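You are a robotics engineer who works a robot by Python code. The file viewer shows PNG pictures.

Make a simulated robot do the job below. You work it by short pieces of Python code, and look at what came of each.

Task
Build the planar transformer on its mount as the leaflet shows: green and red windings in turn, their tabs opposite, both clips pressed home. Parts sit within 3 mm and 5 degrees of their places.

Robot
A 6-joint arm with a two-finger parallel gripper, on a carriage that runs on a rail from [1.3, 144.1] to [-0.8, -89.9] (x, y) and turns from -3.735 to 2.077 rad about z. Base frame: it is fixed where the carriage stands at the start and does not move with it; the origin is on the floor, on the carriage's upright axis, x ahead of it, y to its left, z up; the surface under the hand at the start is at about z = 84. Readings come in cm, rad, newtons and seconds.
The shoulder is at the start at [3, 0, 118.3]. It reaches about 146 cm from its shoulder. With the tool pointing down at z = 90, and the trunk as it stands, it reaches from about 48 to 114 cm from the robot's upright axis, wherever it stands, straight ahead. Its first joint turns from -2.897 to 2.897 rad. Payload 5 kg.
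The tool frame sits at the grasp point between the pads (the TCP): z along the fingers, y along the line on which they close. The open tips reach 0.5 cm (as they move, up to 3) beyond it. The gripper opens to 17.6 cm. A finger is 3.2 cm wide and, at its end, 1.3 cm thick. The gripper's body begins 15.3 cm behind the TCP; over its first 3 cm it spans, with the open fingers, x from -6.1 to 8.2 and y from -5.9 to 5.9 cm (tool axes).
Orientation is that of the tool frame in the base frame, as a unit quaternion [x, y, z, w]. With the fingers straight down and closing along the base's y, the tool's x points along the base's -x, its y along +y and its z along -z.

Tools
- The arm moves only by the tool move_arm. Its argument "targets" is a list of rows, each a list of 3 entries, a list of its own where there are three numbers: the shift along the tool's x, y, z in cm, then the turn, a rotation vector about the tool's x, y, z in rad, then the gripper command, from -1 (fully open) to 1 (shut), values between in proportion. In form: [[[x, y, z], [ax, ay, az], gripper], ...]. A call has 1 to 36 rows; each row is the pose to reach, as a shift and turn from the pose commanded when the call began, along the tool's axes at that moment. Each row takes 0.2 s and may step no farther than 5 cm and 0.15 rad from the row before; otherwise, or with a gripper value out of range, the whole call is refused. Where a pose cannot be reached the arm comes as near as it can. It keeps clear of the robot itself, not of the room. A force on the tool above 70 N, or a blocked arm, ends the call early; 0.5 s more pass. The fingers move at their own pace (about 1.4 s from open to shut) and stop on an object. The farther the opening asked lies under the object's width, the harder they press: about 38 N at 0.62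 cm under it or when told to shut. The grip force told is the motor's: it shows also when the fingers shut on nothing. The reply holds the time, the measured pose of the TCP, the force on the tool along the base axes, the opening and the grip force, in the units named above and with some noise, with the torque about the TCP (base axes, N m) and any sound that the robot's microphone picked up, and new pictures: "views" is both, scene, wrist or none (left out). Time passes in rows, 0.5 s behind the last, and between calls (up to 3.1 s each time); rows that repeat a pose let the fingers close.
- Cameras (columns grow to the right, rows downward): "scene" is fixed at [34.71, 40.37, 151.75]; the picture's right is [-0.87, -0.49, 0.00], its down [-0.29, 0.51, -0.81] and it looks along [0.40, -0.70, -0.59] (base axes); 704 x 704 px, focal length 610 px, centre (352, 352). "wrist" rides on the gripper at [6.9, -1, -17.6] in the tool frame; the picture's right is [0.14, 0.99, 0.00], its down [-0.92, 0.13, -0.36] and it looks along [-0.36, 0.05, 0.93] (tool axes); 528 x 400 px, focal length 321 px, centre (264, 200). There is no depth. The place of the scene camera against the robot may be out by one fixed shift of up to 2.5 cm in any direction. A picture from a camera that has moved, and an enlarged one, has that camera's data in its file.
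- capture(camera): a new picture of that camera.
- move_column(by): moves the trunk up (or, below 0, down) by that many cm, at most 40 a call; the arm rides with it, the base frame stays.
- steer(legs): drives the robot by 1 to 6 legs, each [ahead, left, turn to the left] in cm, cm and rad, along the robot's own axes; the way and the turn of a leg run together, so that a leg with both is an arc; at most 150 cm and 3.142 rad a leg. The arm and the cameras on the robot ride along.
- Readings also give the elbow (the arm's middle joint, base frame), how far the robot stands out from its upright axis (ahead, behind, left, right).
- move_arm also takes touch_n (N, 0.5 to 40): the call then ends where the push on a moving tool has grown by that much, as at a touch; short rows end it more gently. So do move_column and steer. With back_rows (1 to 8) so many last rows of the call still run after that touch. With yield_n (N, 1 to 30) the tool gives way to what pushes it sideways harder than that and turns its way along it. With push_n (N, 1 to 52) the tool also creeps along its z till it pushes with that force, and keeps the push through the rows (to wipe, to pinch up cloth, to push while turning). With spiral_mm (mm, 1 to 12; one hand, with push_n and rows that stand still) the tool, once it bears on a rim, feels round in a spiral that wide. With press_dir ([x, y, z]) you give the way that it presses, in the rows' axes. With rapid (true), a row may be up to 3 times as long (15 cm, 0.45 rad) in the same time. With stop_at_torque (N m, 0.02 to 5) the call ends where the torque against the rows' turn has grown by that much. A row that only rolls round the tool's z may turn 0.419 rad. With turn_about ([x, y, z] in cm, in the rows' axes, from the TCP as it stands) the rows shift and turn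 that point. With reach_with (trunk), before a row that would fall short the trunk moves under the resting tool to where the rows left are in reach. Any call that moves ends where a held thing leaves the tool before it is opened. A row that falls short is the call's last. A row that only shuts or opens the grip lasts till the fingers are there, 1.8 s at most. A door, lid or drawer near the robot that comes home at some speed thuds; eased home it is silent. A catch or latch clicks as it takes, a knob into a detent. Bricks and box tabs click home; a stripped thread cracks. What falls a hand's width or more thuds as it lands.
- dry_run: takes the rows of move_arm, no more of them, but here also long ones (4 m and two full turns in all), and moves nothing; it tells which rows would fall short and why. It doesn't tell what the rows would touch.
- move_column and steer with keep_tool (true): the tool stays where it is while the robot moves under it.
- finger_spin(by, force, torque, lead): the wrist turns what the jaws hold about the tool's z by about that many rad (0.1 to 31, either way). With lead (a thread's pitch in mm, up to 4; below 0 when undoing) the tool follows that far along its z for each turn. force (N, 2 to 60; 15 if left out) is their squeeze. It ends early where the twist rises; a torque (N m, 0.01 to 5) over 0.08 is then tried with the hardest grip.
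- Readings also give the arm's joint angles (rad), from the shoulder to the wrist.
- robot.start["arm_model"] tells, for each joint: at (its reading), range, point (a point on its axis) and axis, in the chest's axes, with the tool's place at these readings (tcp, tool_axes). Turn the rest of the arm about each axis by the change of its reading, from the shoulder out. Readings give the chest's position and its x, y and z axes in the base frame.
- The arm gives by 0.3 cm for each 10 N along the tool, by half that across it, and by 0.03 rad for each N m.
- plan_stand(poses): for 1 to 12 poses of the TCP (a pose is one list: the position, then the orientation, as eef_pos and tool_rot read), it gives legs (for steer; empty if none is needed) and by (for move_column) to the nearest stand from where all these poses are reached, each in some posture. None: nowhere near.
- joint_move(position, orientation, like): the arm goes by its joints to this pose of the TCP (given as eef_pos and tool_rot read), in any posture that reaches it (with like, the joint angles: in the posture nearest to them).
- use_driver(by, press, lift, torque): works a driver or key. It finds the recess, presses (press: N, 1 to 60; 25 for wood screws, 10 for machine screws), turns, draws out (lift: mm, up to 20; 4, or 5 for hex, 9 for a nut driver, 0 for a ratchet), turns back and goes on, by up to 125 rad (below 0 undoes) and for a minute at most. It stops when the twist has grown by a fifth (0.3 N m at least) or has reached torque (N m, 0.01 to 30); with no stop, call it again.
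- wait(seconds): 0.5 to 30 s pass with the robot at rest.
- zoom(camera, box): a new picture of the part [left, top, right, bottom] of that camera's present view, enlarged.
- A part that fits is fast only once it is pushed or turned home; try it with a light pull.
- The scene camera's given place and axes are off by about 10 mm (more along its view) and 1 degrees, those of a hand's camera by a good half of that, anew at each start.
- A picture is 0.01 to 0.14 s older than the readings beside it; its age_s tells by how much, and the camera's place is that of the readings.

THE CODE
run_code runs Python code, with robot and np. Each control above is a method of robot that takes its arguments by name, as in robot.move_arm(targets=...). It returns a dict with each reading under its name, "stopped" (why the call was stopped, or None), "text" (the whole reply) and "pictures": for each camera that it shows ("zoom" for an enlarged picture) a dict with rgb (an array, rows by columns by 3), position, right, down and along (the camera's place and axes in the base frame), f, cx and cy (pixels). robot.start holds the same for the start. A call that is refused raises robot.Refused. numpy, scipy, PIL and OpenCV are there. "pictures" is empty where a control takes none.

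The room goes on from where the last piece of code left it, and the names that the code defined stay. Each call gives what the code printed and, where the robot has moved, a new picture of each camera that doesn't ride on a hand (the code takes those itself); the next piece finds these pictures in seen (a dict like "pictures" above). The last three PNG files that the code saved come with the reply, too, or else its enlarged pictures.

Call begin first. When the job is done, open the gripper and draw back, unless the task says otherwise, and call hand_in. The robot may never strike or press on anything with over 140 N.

Request:
begin()

```text
The code runs in /workdir/runs/start0.
time: 0.0
eef_pos: [60.98, -17.54, 118.06]
tool_rot: [0.0, 1.0, 0.001, 0.0]
wrist_force: [-0.5, -0.8, 0.4]
torque: [0.0, 0.01, 0.03]
opening: 17.62
finger_force: 0.0
joint angles: [0.293, 0.284, 0.0, 2.018, 0.0, 0.84, -0.293]
elbow: [24.65, -6.36, 179.59]
trunk travel left (down, up): [-15.0, 20.0]
robot x, y, heading: [0.04, 0.07, 0.003]
stands out: [67.7, 24.7, 167.3, 113.0]
chest position: [0.02, -0.02, 118.34]
chest axes: [[1.0, 0.0, 0.0], [0.0, 1.0, 0.0], [0.0, 0.0, 1.0]]
at 0 s; pictures: scene
```

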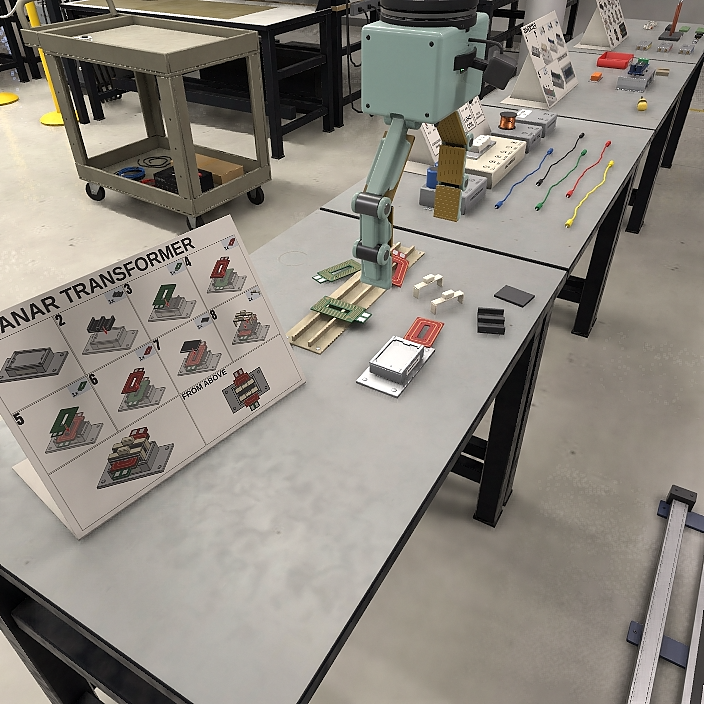

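```python
from PIL import Image
import numpy as np
def save(p,name,scale=1):
    im=Image.fromarray(p['rgb'])
    if scale!=1: im=im.resize((int(im.width*scale),int(im.height*scale)),Image.LANCZOS)
    im.save(name)
r=robot.zoom(camera='scene',box=[0,210,320,530]); save(r['pictures']['zoom'],'a.png'); print(r['text'])
r=robot.zoom(camera='scene',box=[280,200,540,460]); save(r['pictures']['zoom'],'b.png')
r=robot.capture(camera='wrist'); save(r['pictures']['wrist'],'c.png',2); print(r['text'])
print({k:v for k,v in r['pictures']['wrist'].items() if k!='rgb'})
print(robot.start.keys()); print(robot.start['arm_model'])
```

```text
2.20 times; it has an f, cx and cy of its own
taken
{'position': array([ 54.08, -18.44, 135.72]), 'right': array([-0.1386,  0.9904, -0.0027]), 'down': array([0.9229, 0.1301, 0.3622]), 'along': array([ 0.3592,  0.0478, -0.9321]), 'f': 320.7, 'cx': 264.0, 'cy': 200.0, 'age_s': 0.044}
dict_keys(['stopped', 'text', 'time', 'eef_pos', 'tool_rot', 'wrist_force', 'torque', 'opening', 'finger_force', 'joint angles', 'elbow', 'trunk travel left (down, up)', 'robot x, y, heading', 'stands out', 'chest position', 'chest axes', 'pictures', 'arm_model'])
{'at': [0.29269, 0.28484, 0.0, 2.01743, 0.0, 0.83933, -0.29269], 'range': [[-2.86234, 2.86234], [-1.46608, 2.05949], [0.0, 0.0], [0.03491, 2.56563], [-2.86234, 2.86234], [-2.00713, 2.00713], [-3.00197, 3.00197]], 'point': [[3.0, 0.0, -17.8], [3.0, 0.0, 0.0], [8.24, -1.58, 18.7], [24.61, -6.51, 61.08], [38.22, -10.61, 54.37], [61.01, -17.48, 33.01], [61.01, -17.48, 26.01]], 'axis': [[0.0, 0.0, -1.0], [0.2885, 0.9575, 0.0], [0.0, 0.0, 0.0], [0.2885, 0.9575, 0.0], [0.7126, -0.2147, -0.6679], [0.2885, 0.9575, 0.0], [0.0, 0.0, -1.0]], 'slides': [False, False, False, False, False, False, False], 'tcp': [61.01, -17.48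, -0.29], 'tool_axes': [[-1.0, -0.0001, 0.0], [-0.0001, 1.0, 0.0], [0.0, 0.0, -1.0]]}
at 0 s; pictures: a.png, b.png, c.png
```

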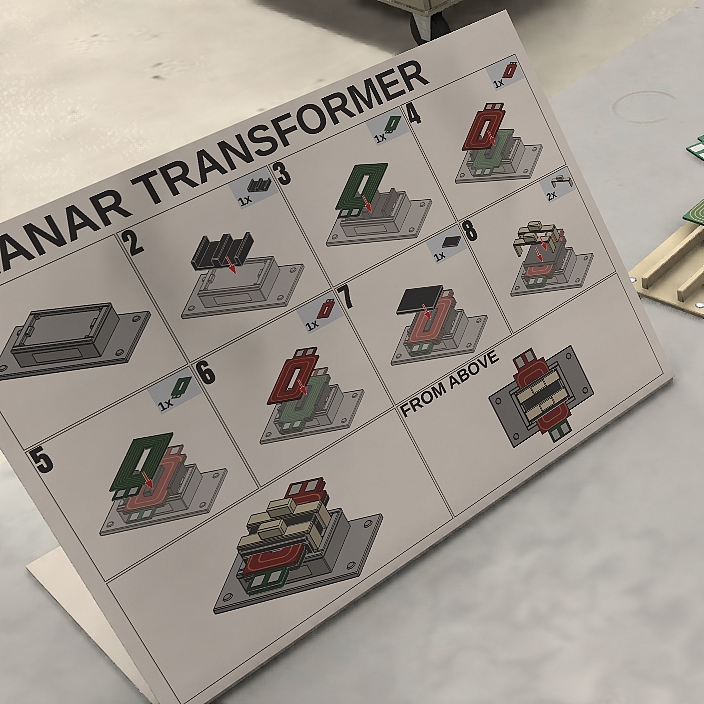

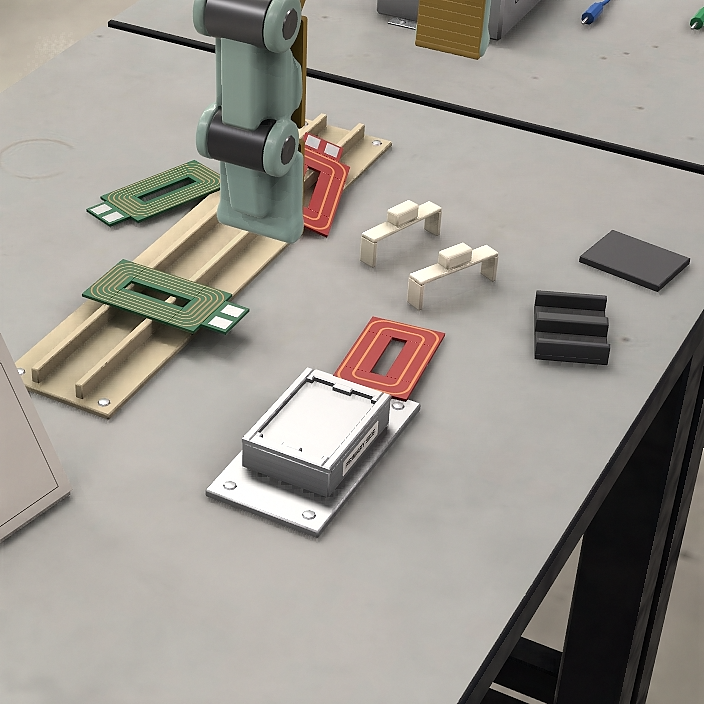

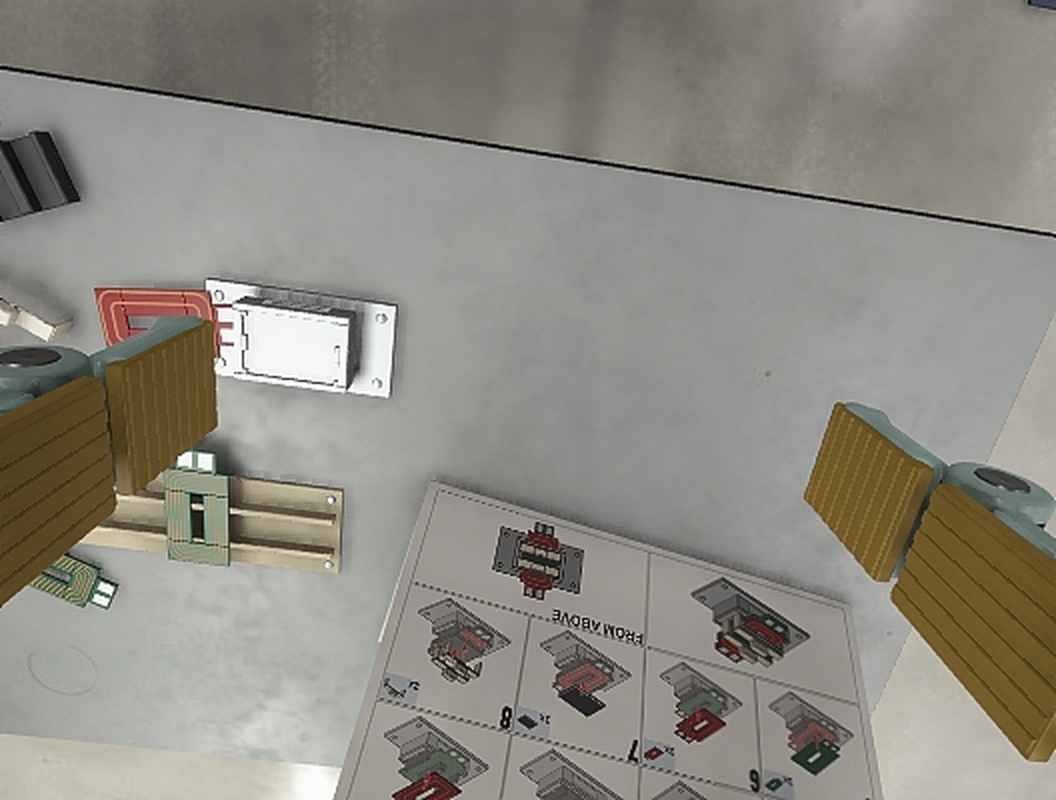

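```python
def zoom(cam,box,name=None):
    r=robot.zoom(camera=cam,box=box); p=r['pictures']['zoom']
    if name: save(p,name)
    return p
zoom('scene',[0,280,140,420],'a.png')
zoom('scene',[130,230,270,370],'b.png')
zoom('scene',[80,400,190,510],'c.png')
```

```text
at 0 s; pictures: a.png, b.png, c.png
```

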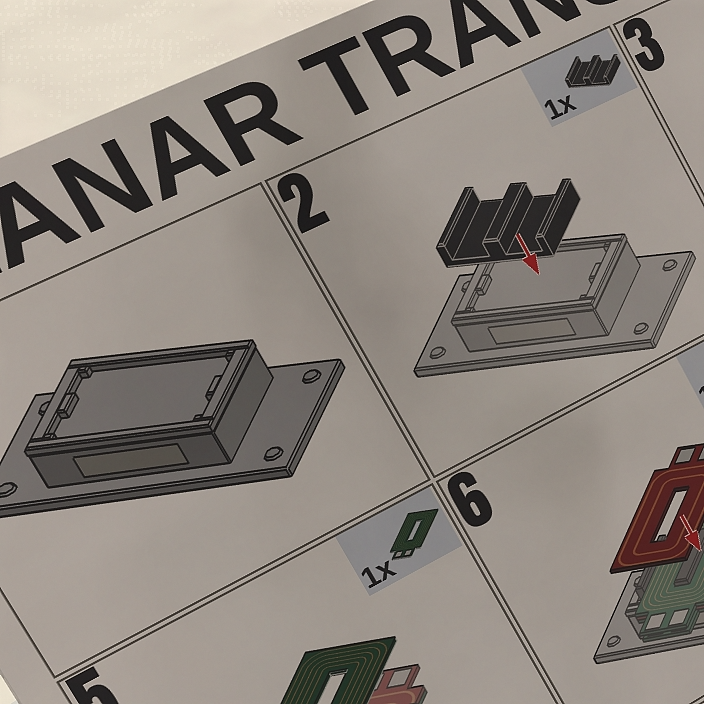

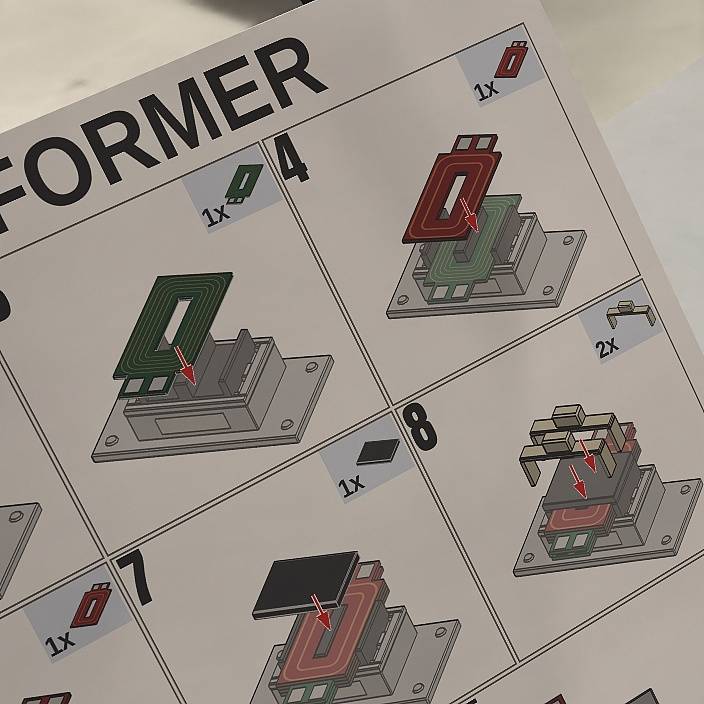

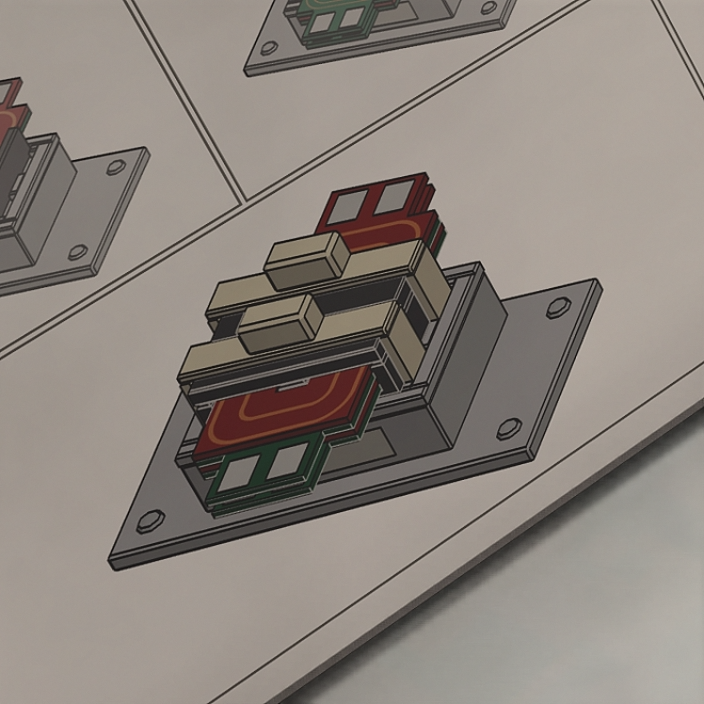

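```python
zoom('scene',[170,310,290,430],'a.png')
zoom('scene',[40,340,180,480],'b.png')
zoom('scene',[345,300,455,410],'c.png')
```

```text
at 0 s; pictures: a.png, b.png, c.png
```

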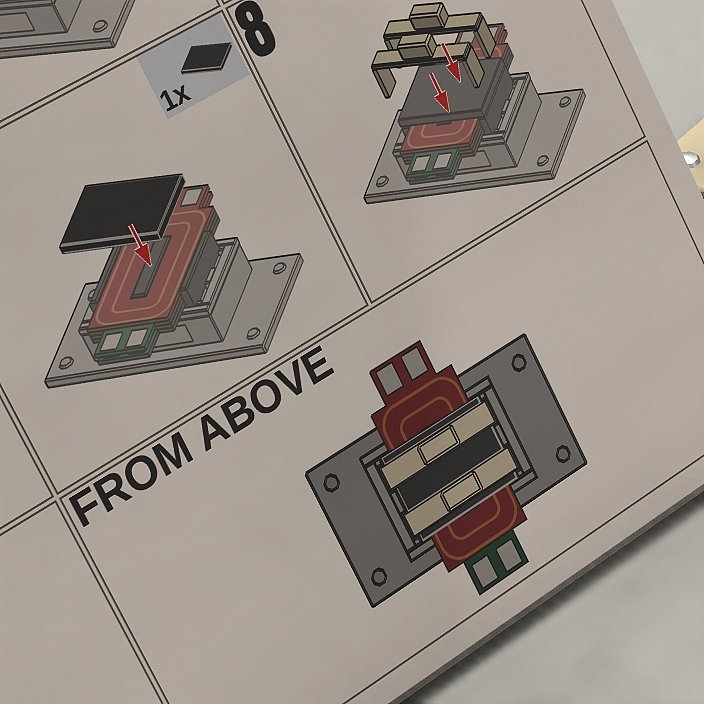

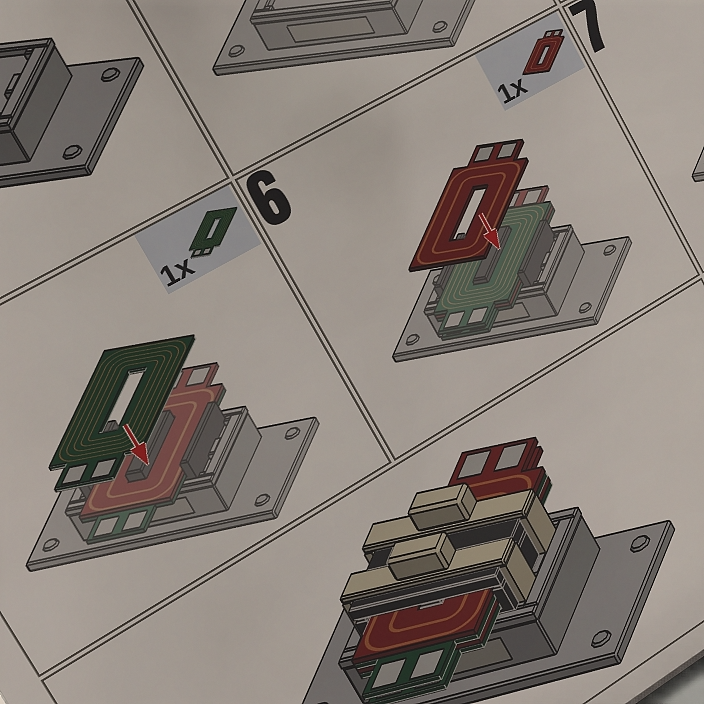

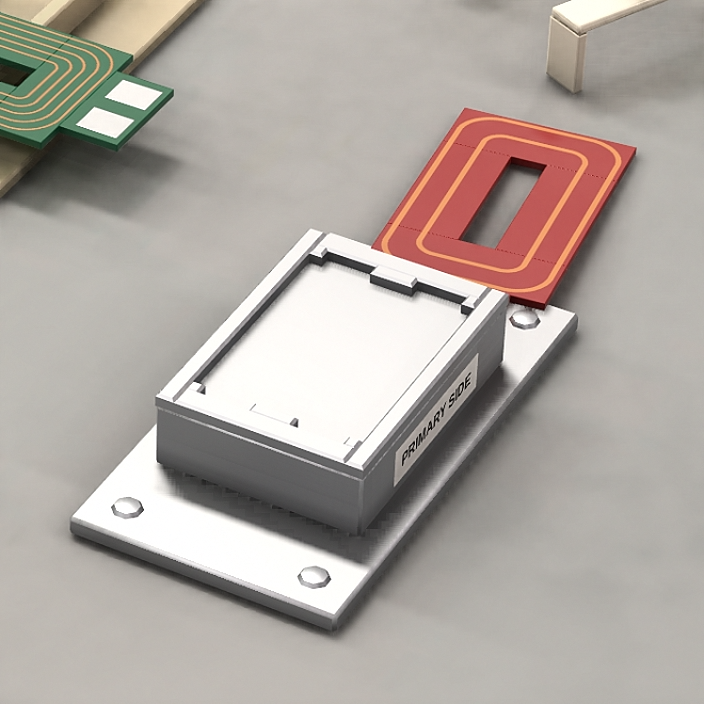

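```python
from scipy.spatial.transform import Rotation as Rot
import cv2, time
np.set_printoptions(precision=3,suppress=True,linewidth=150)
def ray(p,u,v):
    d=np.array(p['along'])+np.array(p['right'])*(u-p['cx'])/p['f']+np.array(p['down'])*(v-p['cy'])/p['f']
    return np.array(p['position'],float),d/np.linalg.norm(d)
def onz(p,u,v,z):
    o,d=ray(p,u,v); return o+d*(z-o[2])/d[2]
def proj(p,X):
    X=np.atleast_2d(X)-np.array(p['position'])
    z=X@np.array(p['along'])
    return np.c_[p['cx']+p['f']*(X@np.array(p['right']))/z,p['cy']+p['f']*(X@np.array(p['down']))/z]
S0=robot.start['pictures']['scene']
for n,(u,v,z) in dict(mount=(396,355,87),red1=(425,330,84.5),green1=(337,308,86),green2=(338,270,85),red2=(400,268,85),clip1=(428,281,86),clip2=(448,296,86),E=(491,320,85),I=(514,295,84.5),leafBR=(305,383,84),leafTR=(229,215,105),leafBL=(78,537,84)).items():
    print(n,onz(S0,u,v,z))
print({k:v for k,v in robot.start.items() if k not in('pictures','arm_model','text')})
```

```text
mount [ 70.936 -40.235  87.   ]
red1 [ 71.001 -53.625  84.5  ]
green1 [ 89.013 -50.118  86.   ]
green2 [ 97.916 -65.68   85.   ]
red2 [ 86.015 -73.459  85.   ]
clip1 [ 77.354 -69.384  86.   ]
clip2 [ 71.15  -65.585  86.   ]
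E [ 60.661 -62.687  85.   ]
I [ 59.784 -75.331  84.5  ]
leafBR [ 82.946 -28.615  84.   ]
leafTR [107.756 -42.462 105.   ]
leafBL [91.588 13.587 84.   ]
{'stopped': None, 'time': 0.0, 'eef_pos': [60.98, -17.54, 118.06], 'tool_rot': [0.0, 1.0, 0.001, 0.0], 'wrist_force': [-0.5, -0.8, 0.4], 'torque': [0.0, 0.01, 0.03], 'opening': 17.62, 'finger_force': 0.0, 'joint angles': [0.293, 0.284, 0.0, 2.018, 0.0, 0.84, -0.293], 'elbow': [24.65, -6.36, 179.59], 'trunk travel left (down, up)': [-15.0, 20.0], 'robot x, y, heading': [0.04, 0.07, 0.003], 'stands out': [67.7, 24.7, 167.3, 113.0], 'chest position': [0.02, -0.02, 118.34], 'chest axes': [[1.0, 0.0, 0.0], [0.0, 1.0, 0.0], [0.0, 0.0, 1.0]]}
at 0 s; pictures: none, as the robot has not moved
```

```python
r=robot.steer(legs=[[0,-50,0]]); print(r['text'])
r=robot.capture(camera='wrist'); W=r['pictures']['wrist']; save(W,'c.png',2)
```

```text
time: 3.2
eef_pos: [60.43, -68.27, 117.92]
tool_rot: [0.006, 1.0, 0.0, 0.0]
wrist_force: [-0.1, -0.5, 0.1]
torque: [0.03, 0.01, -0.01]
opening: 17.62
finger_force: 0.0
joint angles: [0.293, 0.284, 0.0, 2.018, 0.0, 0.84, -0.293]
elbow: [24.09, -56.98, 179.46]
trunk travel left (down, up): [-15.0, 20.0]
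robot x, y, heading: [-0.3, -50.12, -0.011]
stands out: [67.7, 24.7, 217.2, 62.8]
chest position: [-0.35, -50.09, 118.23]
chest axes: [[0.9999, -0.0117, 0.0], [0.0117, 0.9999, 0.0001], [0.0, -0.0001, 1.0]]
at 3 s; pictures: scene, c.png
```

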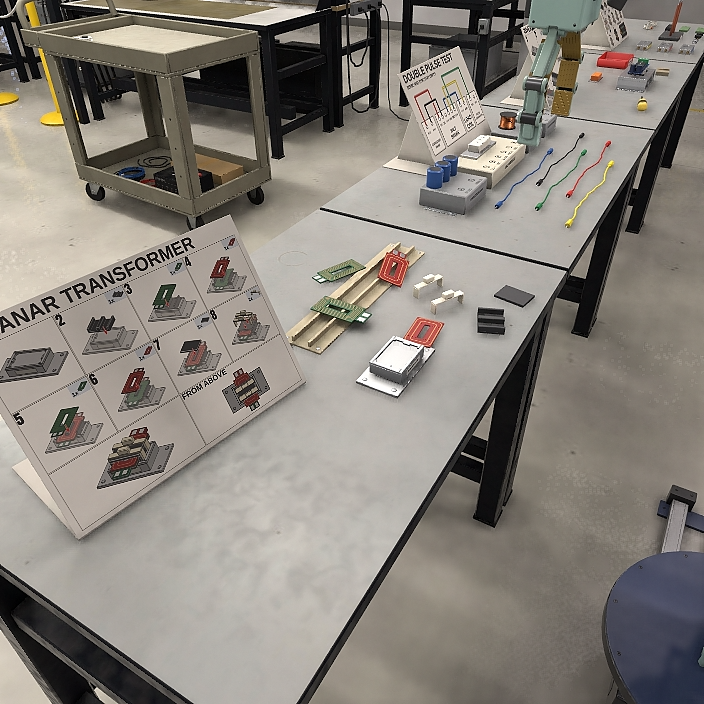

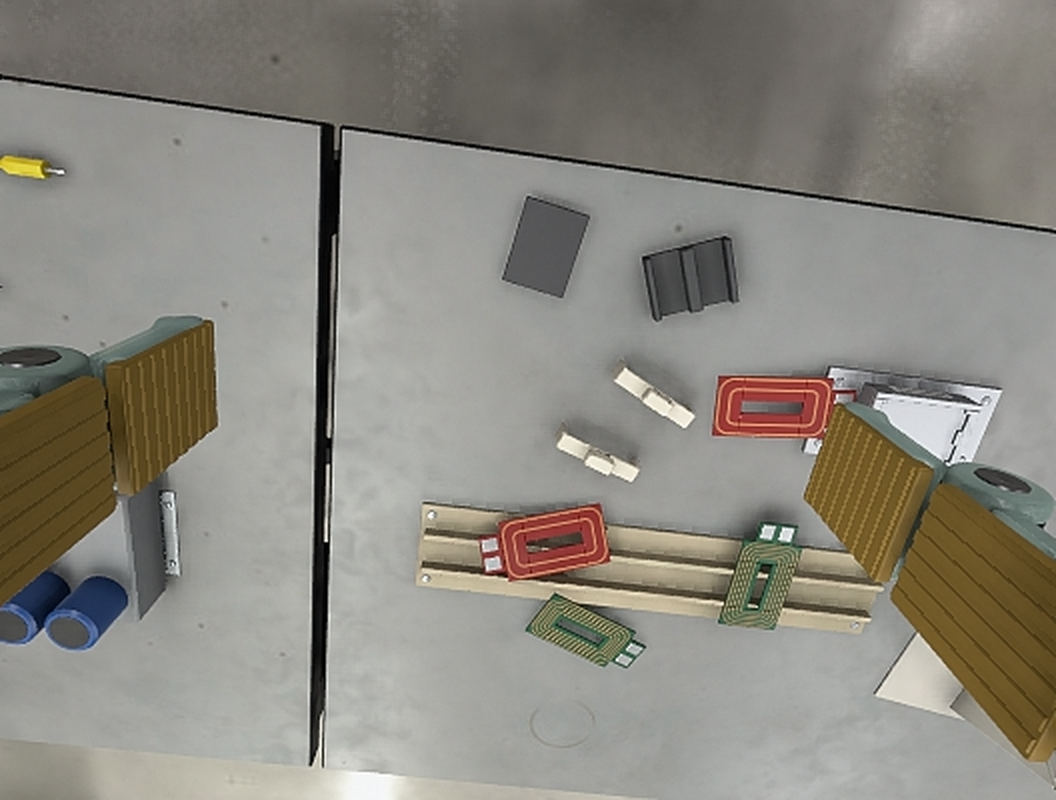

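```python
zoom('scene',[305,225,425,345],'a.png')
zoom('scene',[405,245,540,380],'b.png')
zoom('wrist',[200,80,500,350],'c.png')
```

```text
at 3 s; pictures: a.png, b.png, c.png
```

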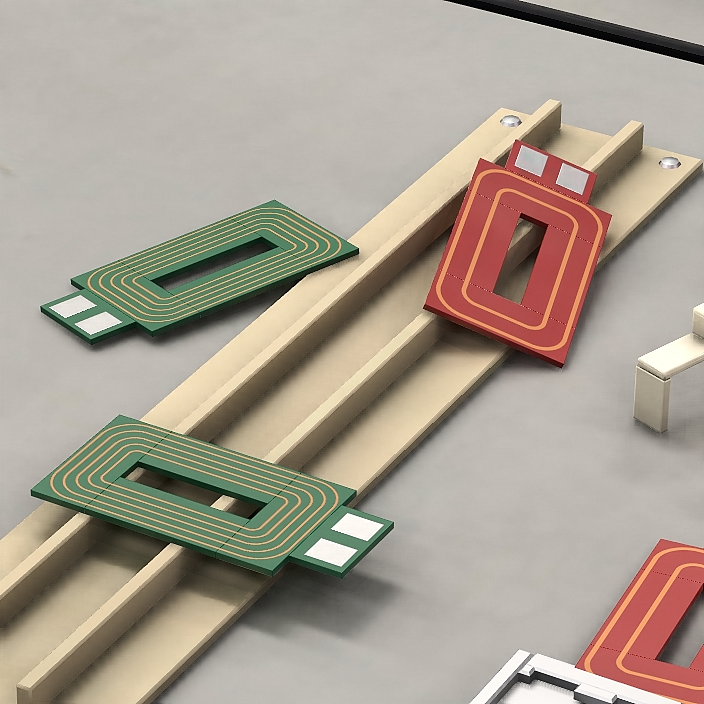

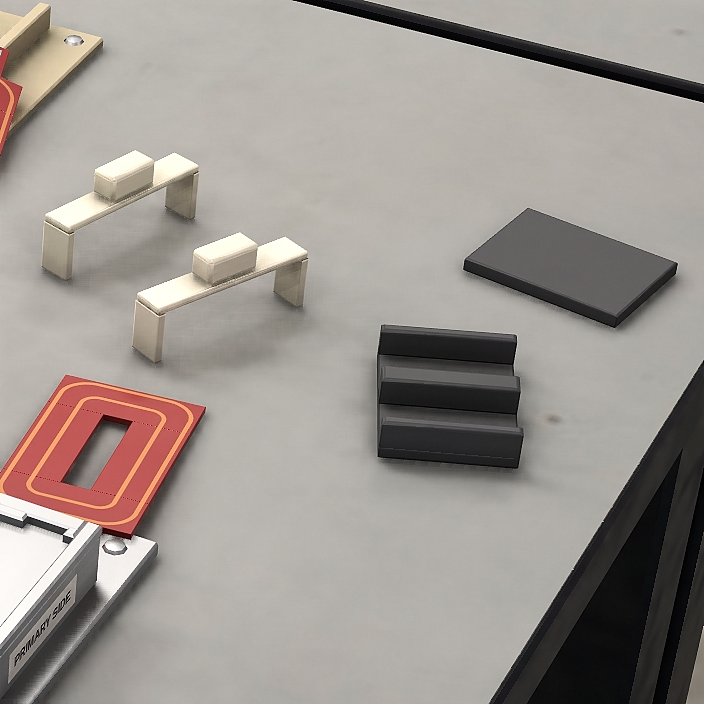

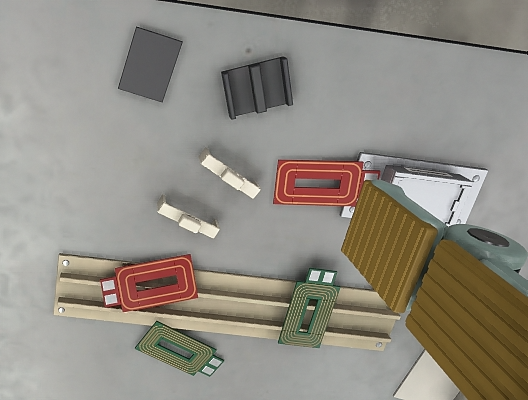

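```python
R0=np.diag([-1.,1,-1])
def Ryaw(deg): return Rot.from_euler('z',deg,degrees=True).as_matrix()@R0
ST={'grip':-1.0}
def upd(r):
    ST['pos']=np.array(r['eef_pos'],float); ST['R']=Rot.from_quat(r['tool_rot']).as_matrix(); ST['r']=r; return r
def brief(r):
    R=Rot.from_quat(r['tool_rot']).as_matrix()
    e=Rot.from_matrix(R@R0.T).as_euler('xyz',degrees=True)
    snd=[l for l in r['text'].split('\n') if any(w in l.lower() for w in('sound','click','thud','hear','short','stop','left the'))]
    print('t',r['time'],'pos',r['eef_pos'],'rpy',e,'F',r['wrist_force'],'T',r['torque'],'open',r['opening'],'ff',r['finger_force'],'stopped',r['stopped'],snd)
ps=[];qs=[]
for i in range(6):
    t=time.time(); r=upd(robot.wait(seconds=0.5)); ps.append(r['eef_pos']); qs.append(r['tool_rot']); print(r['eef_pos'],r['tool_rot'],r['joint angles'],r['wrist_force'],time.time()-t)
print(r['text'])
for box in ([0,0,176,133],[176,133,352,266],[0,0,132,100],[132,100,264,200],[100,100,200,200]):
    t=time.time(); r=robot.zoom(camera='wrist',box=box); p=r['pictures']['zoom']; print(box,p['rgb'].shape,{k:v for k,v in p.items() if k!='rgb'},r['text'],time.time()-t)
```

```text
[60.43, -68.29, 117.93] [0.007, 1.0, 0.0, 0.0] [0.293, 0.284, 0.0, 2.018, 0.0, 0.84, -0.293] [0.5, 0.6, -0.2] 0.49680471420288086
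[60.44, -68.29, 117.93] [0.007, 1.0, 0.0, 0.0] [0.293, 0.284, 0.0, 2.018, 0.0, 0.84, -0.293] [0.3, 0.3, -0.1] 0.4190945625305176
[60.44, -68.29, 117.93] [0.007, 1.0, 0.0, 0.0] [0.293, 0.284, 0.0, 2.018, 0.0, 0.84, -0.293] [0.9, 0.1, 0.7] 0.43026232719421387
[60.44, -68.29, 117.93] [0.007, 1.0, 0.0, 0.0] [0.293, 0.284, 0.0, 2.018, 0.0, 0.84, -0.293] [1.1, 0.8, -0.3] 0.45788049697875977
[60.44, -68.29, 117.93] [0.007, 1.0, 0.0, 0.0] [0.293, 0.284, 0.0, 2.018, 0.0, 0.84, -0.293] [1.0, 0.4, 0.0] 0.4194908142089844
[60.44, -68.29, 117.93] [0.007, 1.0, 0.0, 0.0] [0.293, 0.284, 0.0, 2.018, 0.0, 0.84, -0.293] [-0.7, 1.1, 0.3] 0.4217712879180908
time: 6.3
eef_pos: [60.44, -68.29, 117.93]
tool_rot: [0.007, 1.0, 0.0, 0.0]
wrist_force: [-0.7, 1.1, 0.3]
mean force: [-0.03, -0.17, 0.38]
torque: [-0.02, 0.0, -0.02]
opening: 17.62
finger_force: 0.0
joint angles: [0.293, 0.284, 0.0, 2.018, 0.0, 0.84, -0.293]
elbow: [24.09, -56.98, 179.46]
trunk travel left (down, up): [-15.0, 20.0]
robot x, y, heading: [-0.31, -50.17, -0.011]
stands out: [67.7, 24.7, 217.3, 62.8]
chest position: [-0.36, -50.13, 118.23]
chest axes: [[0.9999, -0.0117, 0.0], [0.0117, 0.9999, 0.0], [0.0, 0.0, 1.0]]
[0, 0, 176, 133] (400, 528, 3) {'position': array([ 53.42, -69.19, 135.66]), 'right': array([-0.128,  0.992, -0.   ]), 'down': array([0.924, 0.119, 0.362]), 'along': array([ 0.359,  0.046, -0.932]), 'f': 962.0, 'cx': 792.0, 'cy': 600.0, 'age_s': 0.034} 3.00 times; it has an f, cx and cy of its own 1.3401720523834229
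[176, 133, 352, 266] (400, 528, 3) {'position': array([ 53.42, -69.19, 135.66]), 'right': array([-0.128,  0.992, -0.   ]), 'down': array([0.924, 0.119, 0.362]), 'along': array([ 0.359,  0.046, -0.932]), 'f': 962.0, 'cx': 264.0, 'cy': 201.5, 'age_s': 0.034} 3.00 times; it has an f, cx and cy of its own 0.8351242542266846
[0, 0, 132, 100] (400, 528, 3) {'position': array([ 53.42, -69.19, 135.66]), 'right': array([-0.128,  0.992, -0.   ]), 'down': array([0.924, 0.119, 0.362]), 'along': array([ 0.359,  0.046, -0.932]), 'f': 1282.7, 'cx': 1056.0, 'cy': 800.0, 'age_s': 0.034} 4.00 times; it has an f, cx and cy of its own 0.635504961013794
[132, 100, 264, 200] (400, 528, 3) {'position': array([ 53.42, -69.19, 135.66]), 'right': array([-0.128,  0.992, -0.   ]), 'down': array([0.924, 0.119, 0.362]), 'along': array([ 0.359,  0.046, -0.932]), 'f': 1282.7, 'cx': 528.0, 'cy': 400.0, 'age_s': 0.034} 4.00 times; it has an f, cx and cy of its own 0.6485762596130371
[100, 100, 200, 200] (400, 528, 3) {'position': array([ 53.42, -69.19, 135.66]), 'right': array([-0.128,  0.992, -0.   ]), 'down': array([0.924, 0.119, 0.362]), 'along': array([ 0.359,  0.046, -0.932]), 'f': 1282.7, 'cx': 720.0, 'cy': 400.0, 'age_s': 0.034} 4.00 times; it has an f, cx and cy of its own 0.8237490653991699
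at 6 s; pictures: scene, 025_zoom.png, 026_zoom.png, 027_zoom.png
```

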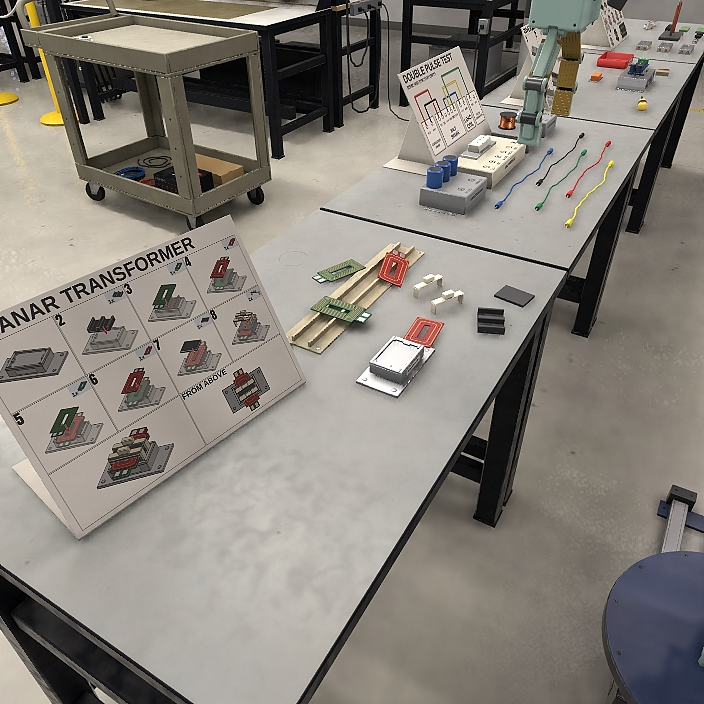

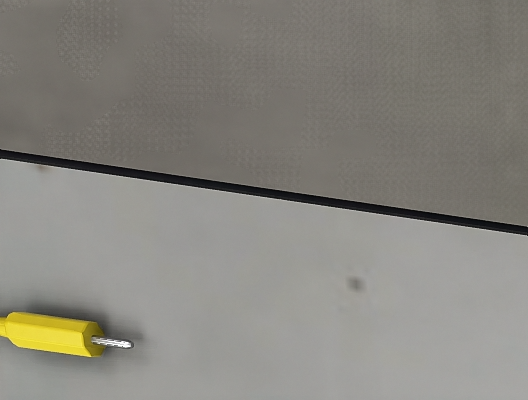

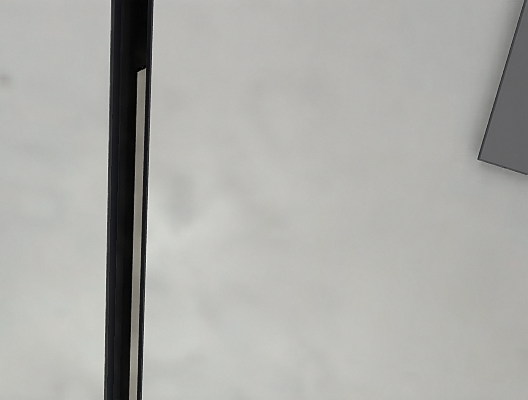

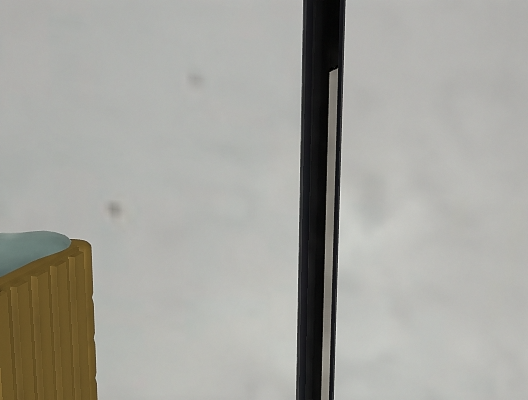

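```python
import pickle
def rows_to(pos,R,grip,step=4.0,astep=0.12,p0=None,Rs=None):
    p0=ST['pos'] if p0 is None else p0; Rs=ST['R'] if Rs is None else Rs
    d=Rs.T@(np.array(pos,float)-p0); rv=Rot.from_matrix(Rs.T@R).as_rotvec()
    n=int(max(1,np.ceil(np.linalg.norm(d)/step),np.ceil(np.linalg.norm(rv)/astep)))
    return [[list(map(float,d*i/n)),list(map(float,rv*i/n)),float(grip)] for i in range(1,n+1)]
def goto(pos=None,R=None,grip=None,step=4.0,astep=0.12,hold=1,quiet=False,**kw):
    pos=ST['pos'].copy() if pos is None else np.array(pos,float); R=ST['R'] if R is None else R
    if grip is not None: ST['grip']=grip
    while True:
        rows=rows_to(pos,R,ST['grip'],step,astep)
        more=len(rows)+hold>36
        rows=rows[:34] if more else rows+[rows[-1]]*hold
        r=upd(robot.move_arm(targets=rows,**kw))
        if not more or r['stopped']: break
    if not quiet: brief(r)
    return r
def hires(cam='wrist',k=4):
    c=robot.capture(camera=cam)['pictures'][cam]
    H,Wd=c['rgb'].shape[:2]
    out=np.zeros((H*k,Wd*k,3),np.uint8)
    for i in range(k):
        for j in range(k):
            p=robot.zoom(camera=cam,box=[j*Wd/k,i*H/k,(j+1)*Wd/k,(i+1)*H/k])['pictures']['zoom']
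            out[i*H:(i+1)*H,j*Wd:(j+1)*Wd]=p['rgb']
            if i==0 and j==0: f,cx,cy=p['f'],p['cx'],p['cy']
    q=dict(c); q.update(rgb=out,f=f,cx=cx,cy=cy,tpos=ST['pos'].copy(),tR=ST['R'].copy(),opening=ST['r']['opening'])
    return q
V={}
goto([76,-58,104],Ryaw(0)); upd(robot.wait(seconds=0.5))
V['s0']=hires(); save(V['s0'],'a.png',0.75)
```

```text
t 8.1 pos [75.75, -58.05, 104.19] rpy [ 0.115 -0.     0.115] F [0.0, 0.1, -1.1] T [-0.01, 0.01, 0.03] open 17.62 ff 0.1 stopped None []
at 9 s; pictures: scene, a.png
```

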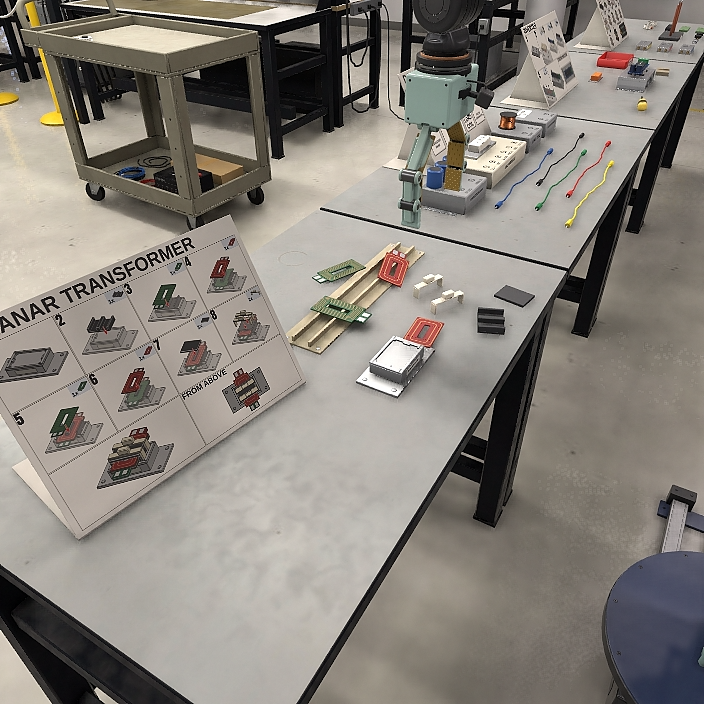

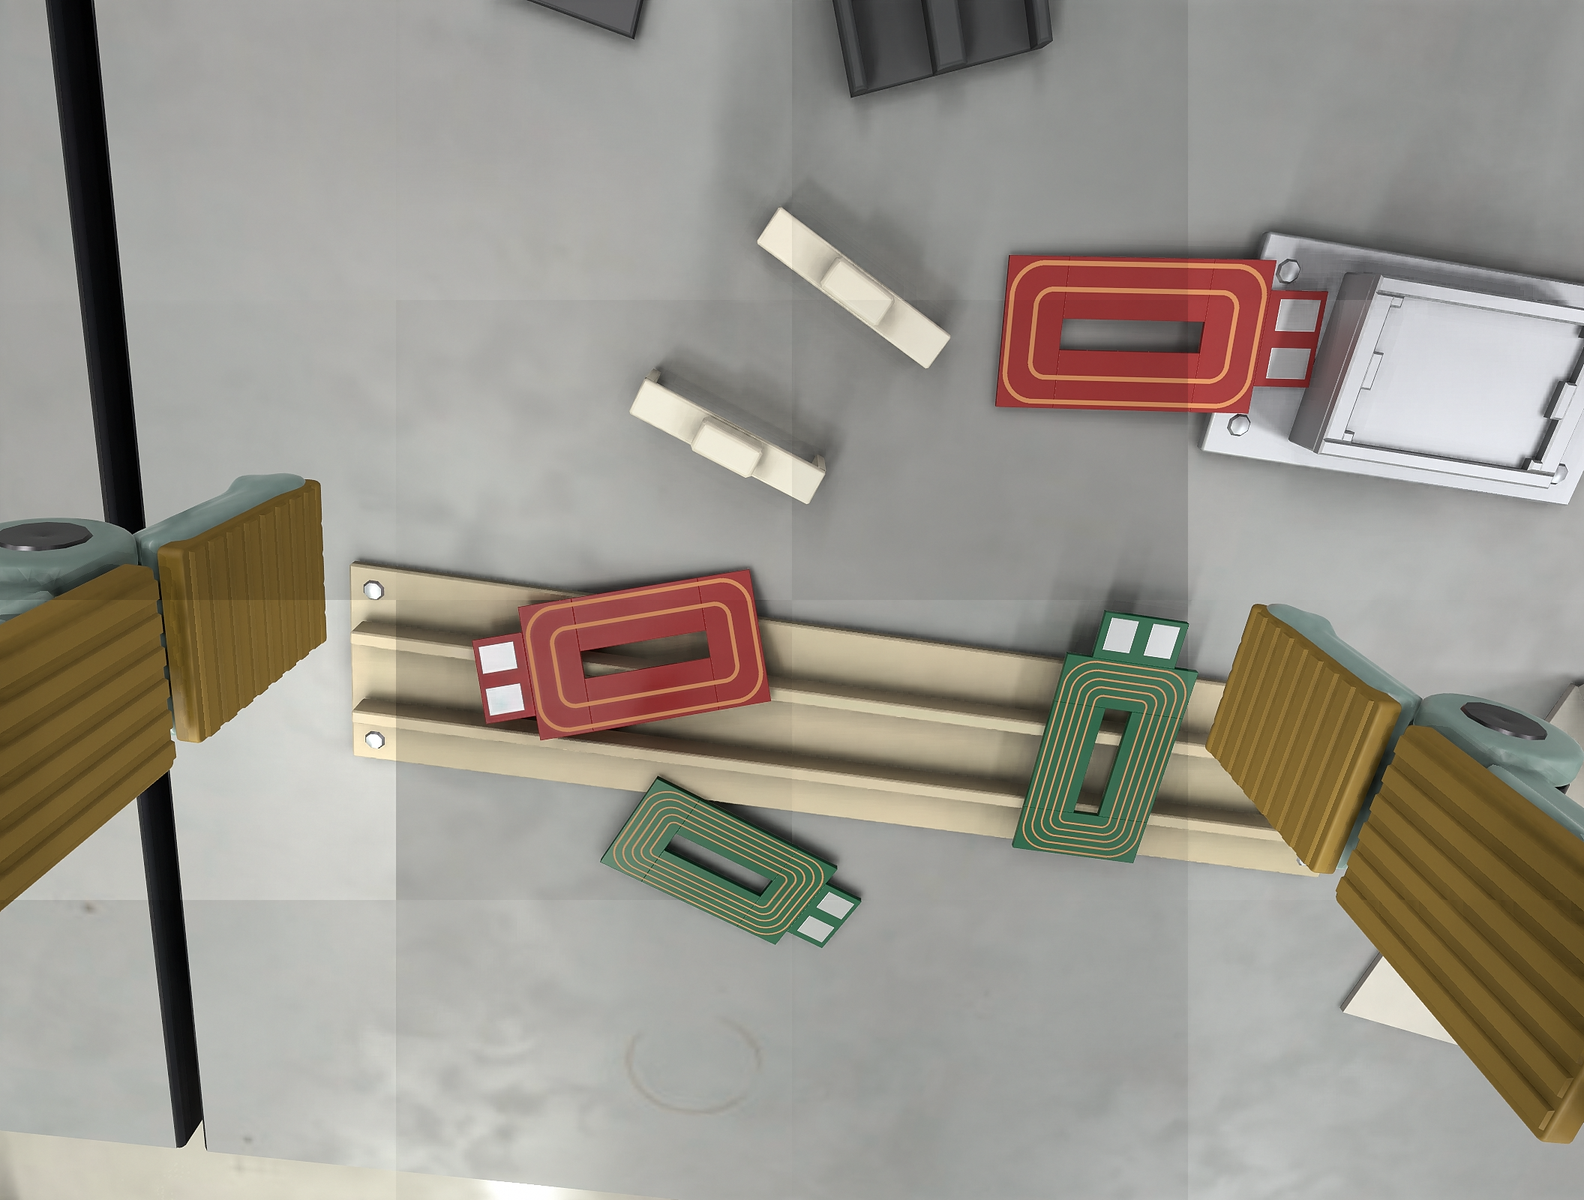

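```python
print(ST['pos'])
def look(name,pos,R,k=4):
    goto(pos,R,hold=2); r=upd(robot.wait(seconds=0.6)); brief(r); print(r['joint angles'],r['chest position'])
    V[name]=hires(k=k); return V[name]
save(look('s1',[76,-62,106],Ryaw(80)),'a.png',0.6)
save(look('s2',[78,-58,104],Ryaw(-90)),'b.png',0.6)
save(look('s3',[80,-58,104],Ryaw(-155)),'c.png',0.6)
```

```text
[ 75.75 -58.06 104.22]
t 11.4 pos [76.14, -61.91, 105.87] rpy [ 0.088 -0.074 80.096] F [0.3, -0.5, 0.4] T [-0.01, -0.02, -0.03] open 17.62 ff 0.0 stopped None []
t 12.0 pos [76.15, -61.91, 105.87] rpy [ 0.     0.    79.861] F [-0.1, -1.0, 0.5] T [0.02, -0.04, 0.01] open 17.62 ff 0.0 stopped None []
[0.147, 0.574, 0.0, 1.815, 0.0, 0.754, -1.553] [-0.36, -50.13, 118.23]
t 17.5 pos [77.98, -58.1, 103.82] rpy [ -0.081  -0.243 -90.   ] F [-0.6, -0.9, 0.1] T [0.04, -0.04, 0.03] open 17.62 ff 0.0 stopped None []
t 18.1 pos [77.99, -58.1, 103.8] rpy [ -0.081  -0.081 -89.838] F [-0.3, 0.0, 0.1] T [0.02, 0.0, 0.02] open 17.62 ff 0.0 stopped None []
[0.091, 0.609, 0.0, 1.792, -0.003, 0.742, 1.468] [-0.36, -50.13, 118.23]
t 20.6 pos [79.92, -57.88, 104.19] rpy [  -0.025   -0.112 -155.29 ] F [-0.5, -0.3, 0.6] T [0.04, 0.0, 0.0] open 17.62 ff 0.1 stopped None []
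t 21.2 pos [79.91, -57.87, 104.17] rpy [  -0.162   -0.199 -154.93 ] F [1.0, 0.1, -0.5] T [-0.01, -0.01, 0.02] open 17.62 ff 0.0 stopped None []
[0.089, 0.63, 0.0, 1.742, 0.0, 0.771, 2.606] [-0.36, -50.13, 118.23]
at 21 s; pictures: scene, a.png, b.png, c.png
```

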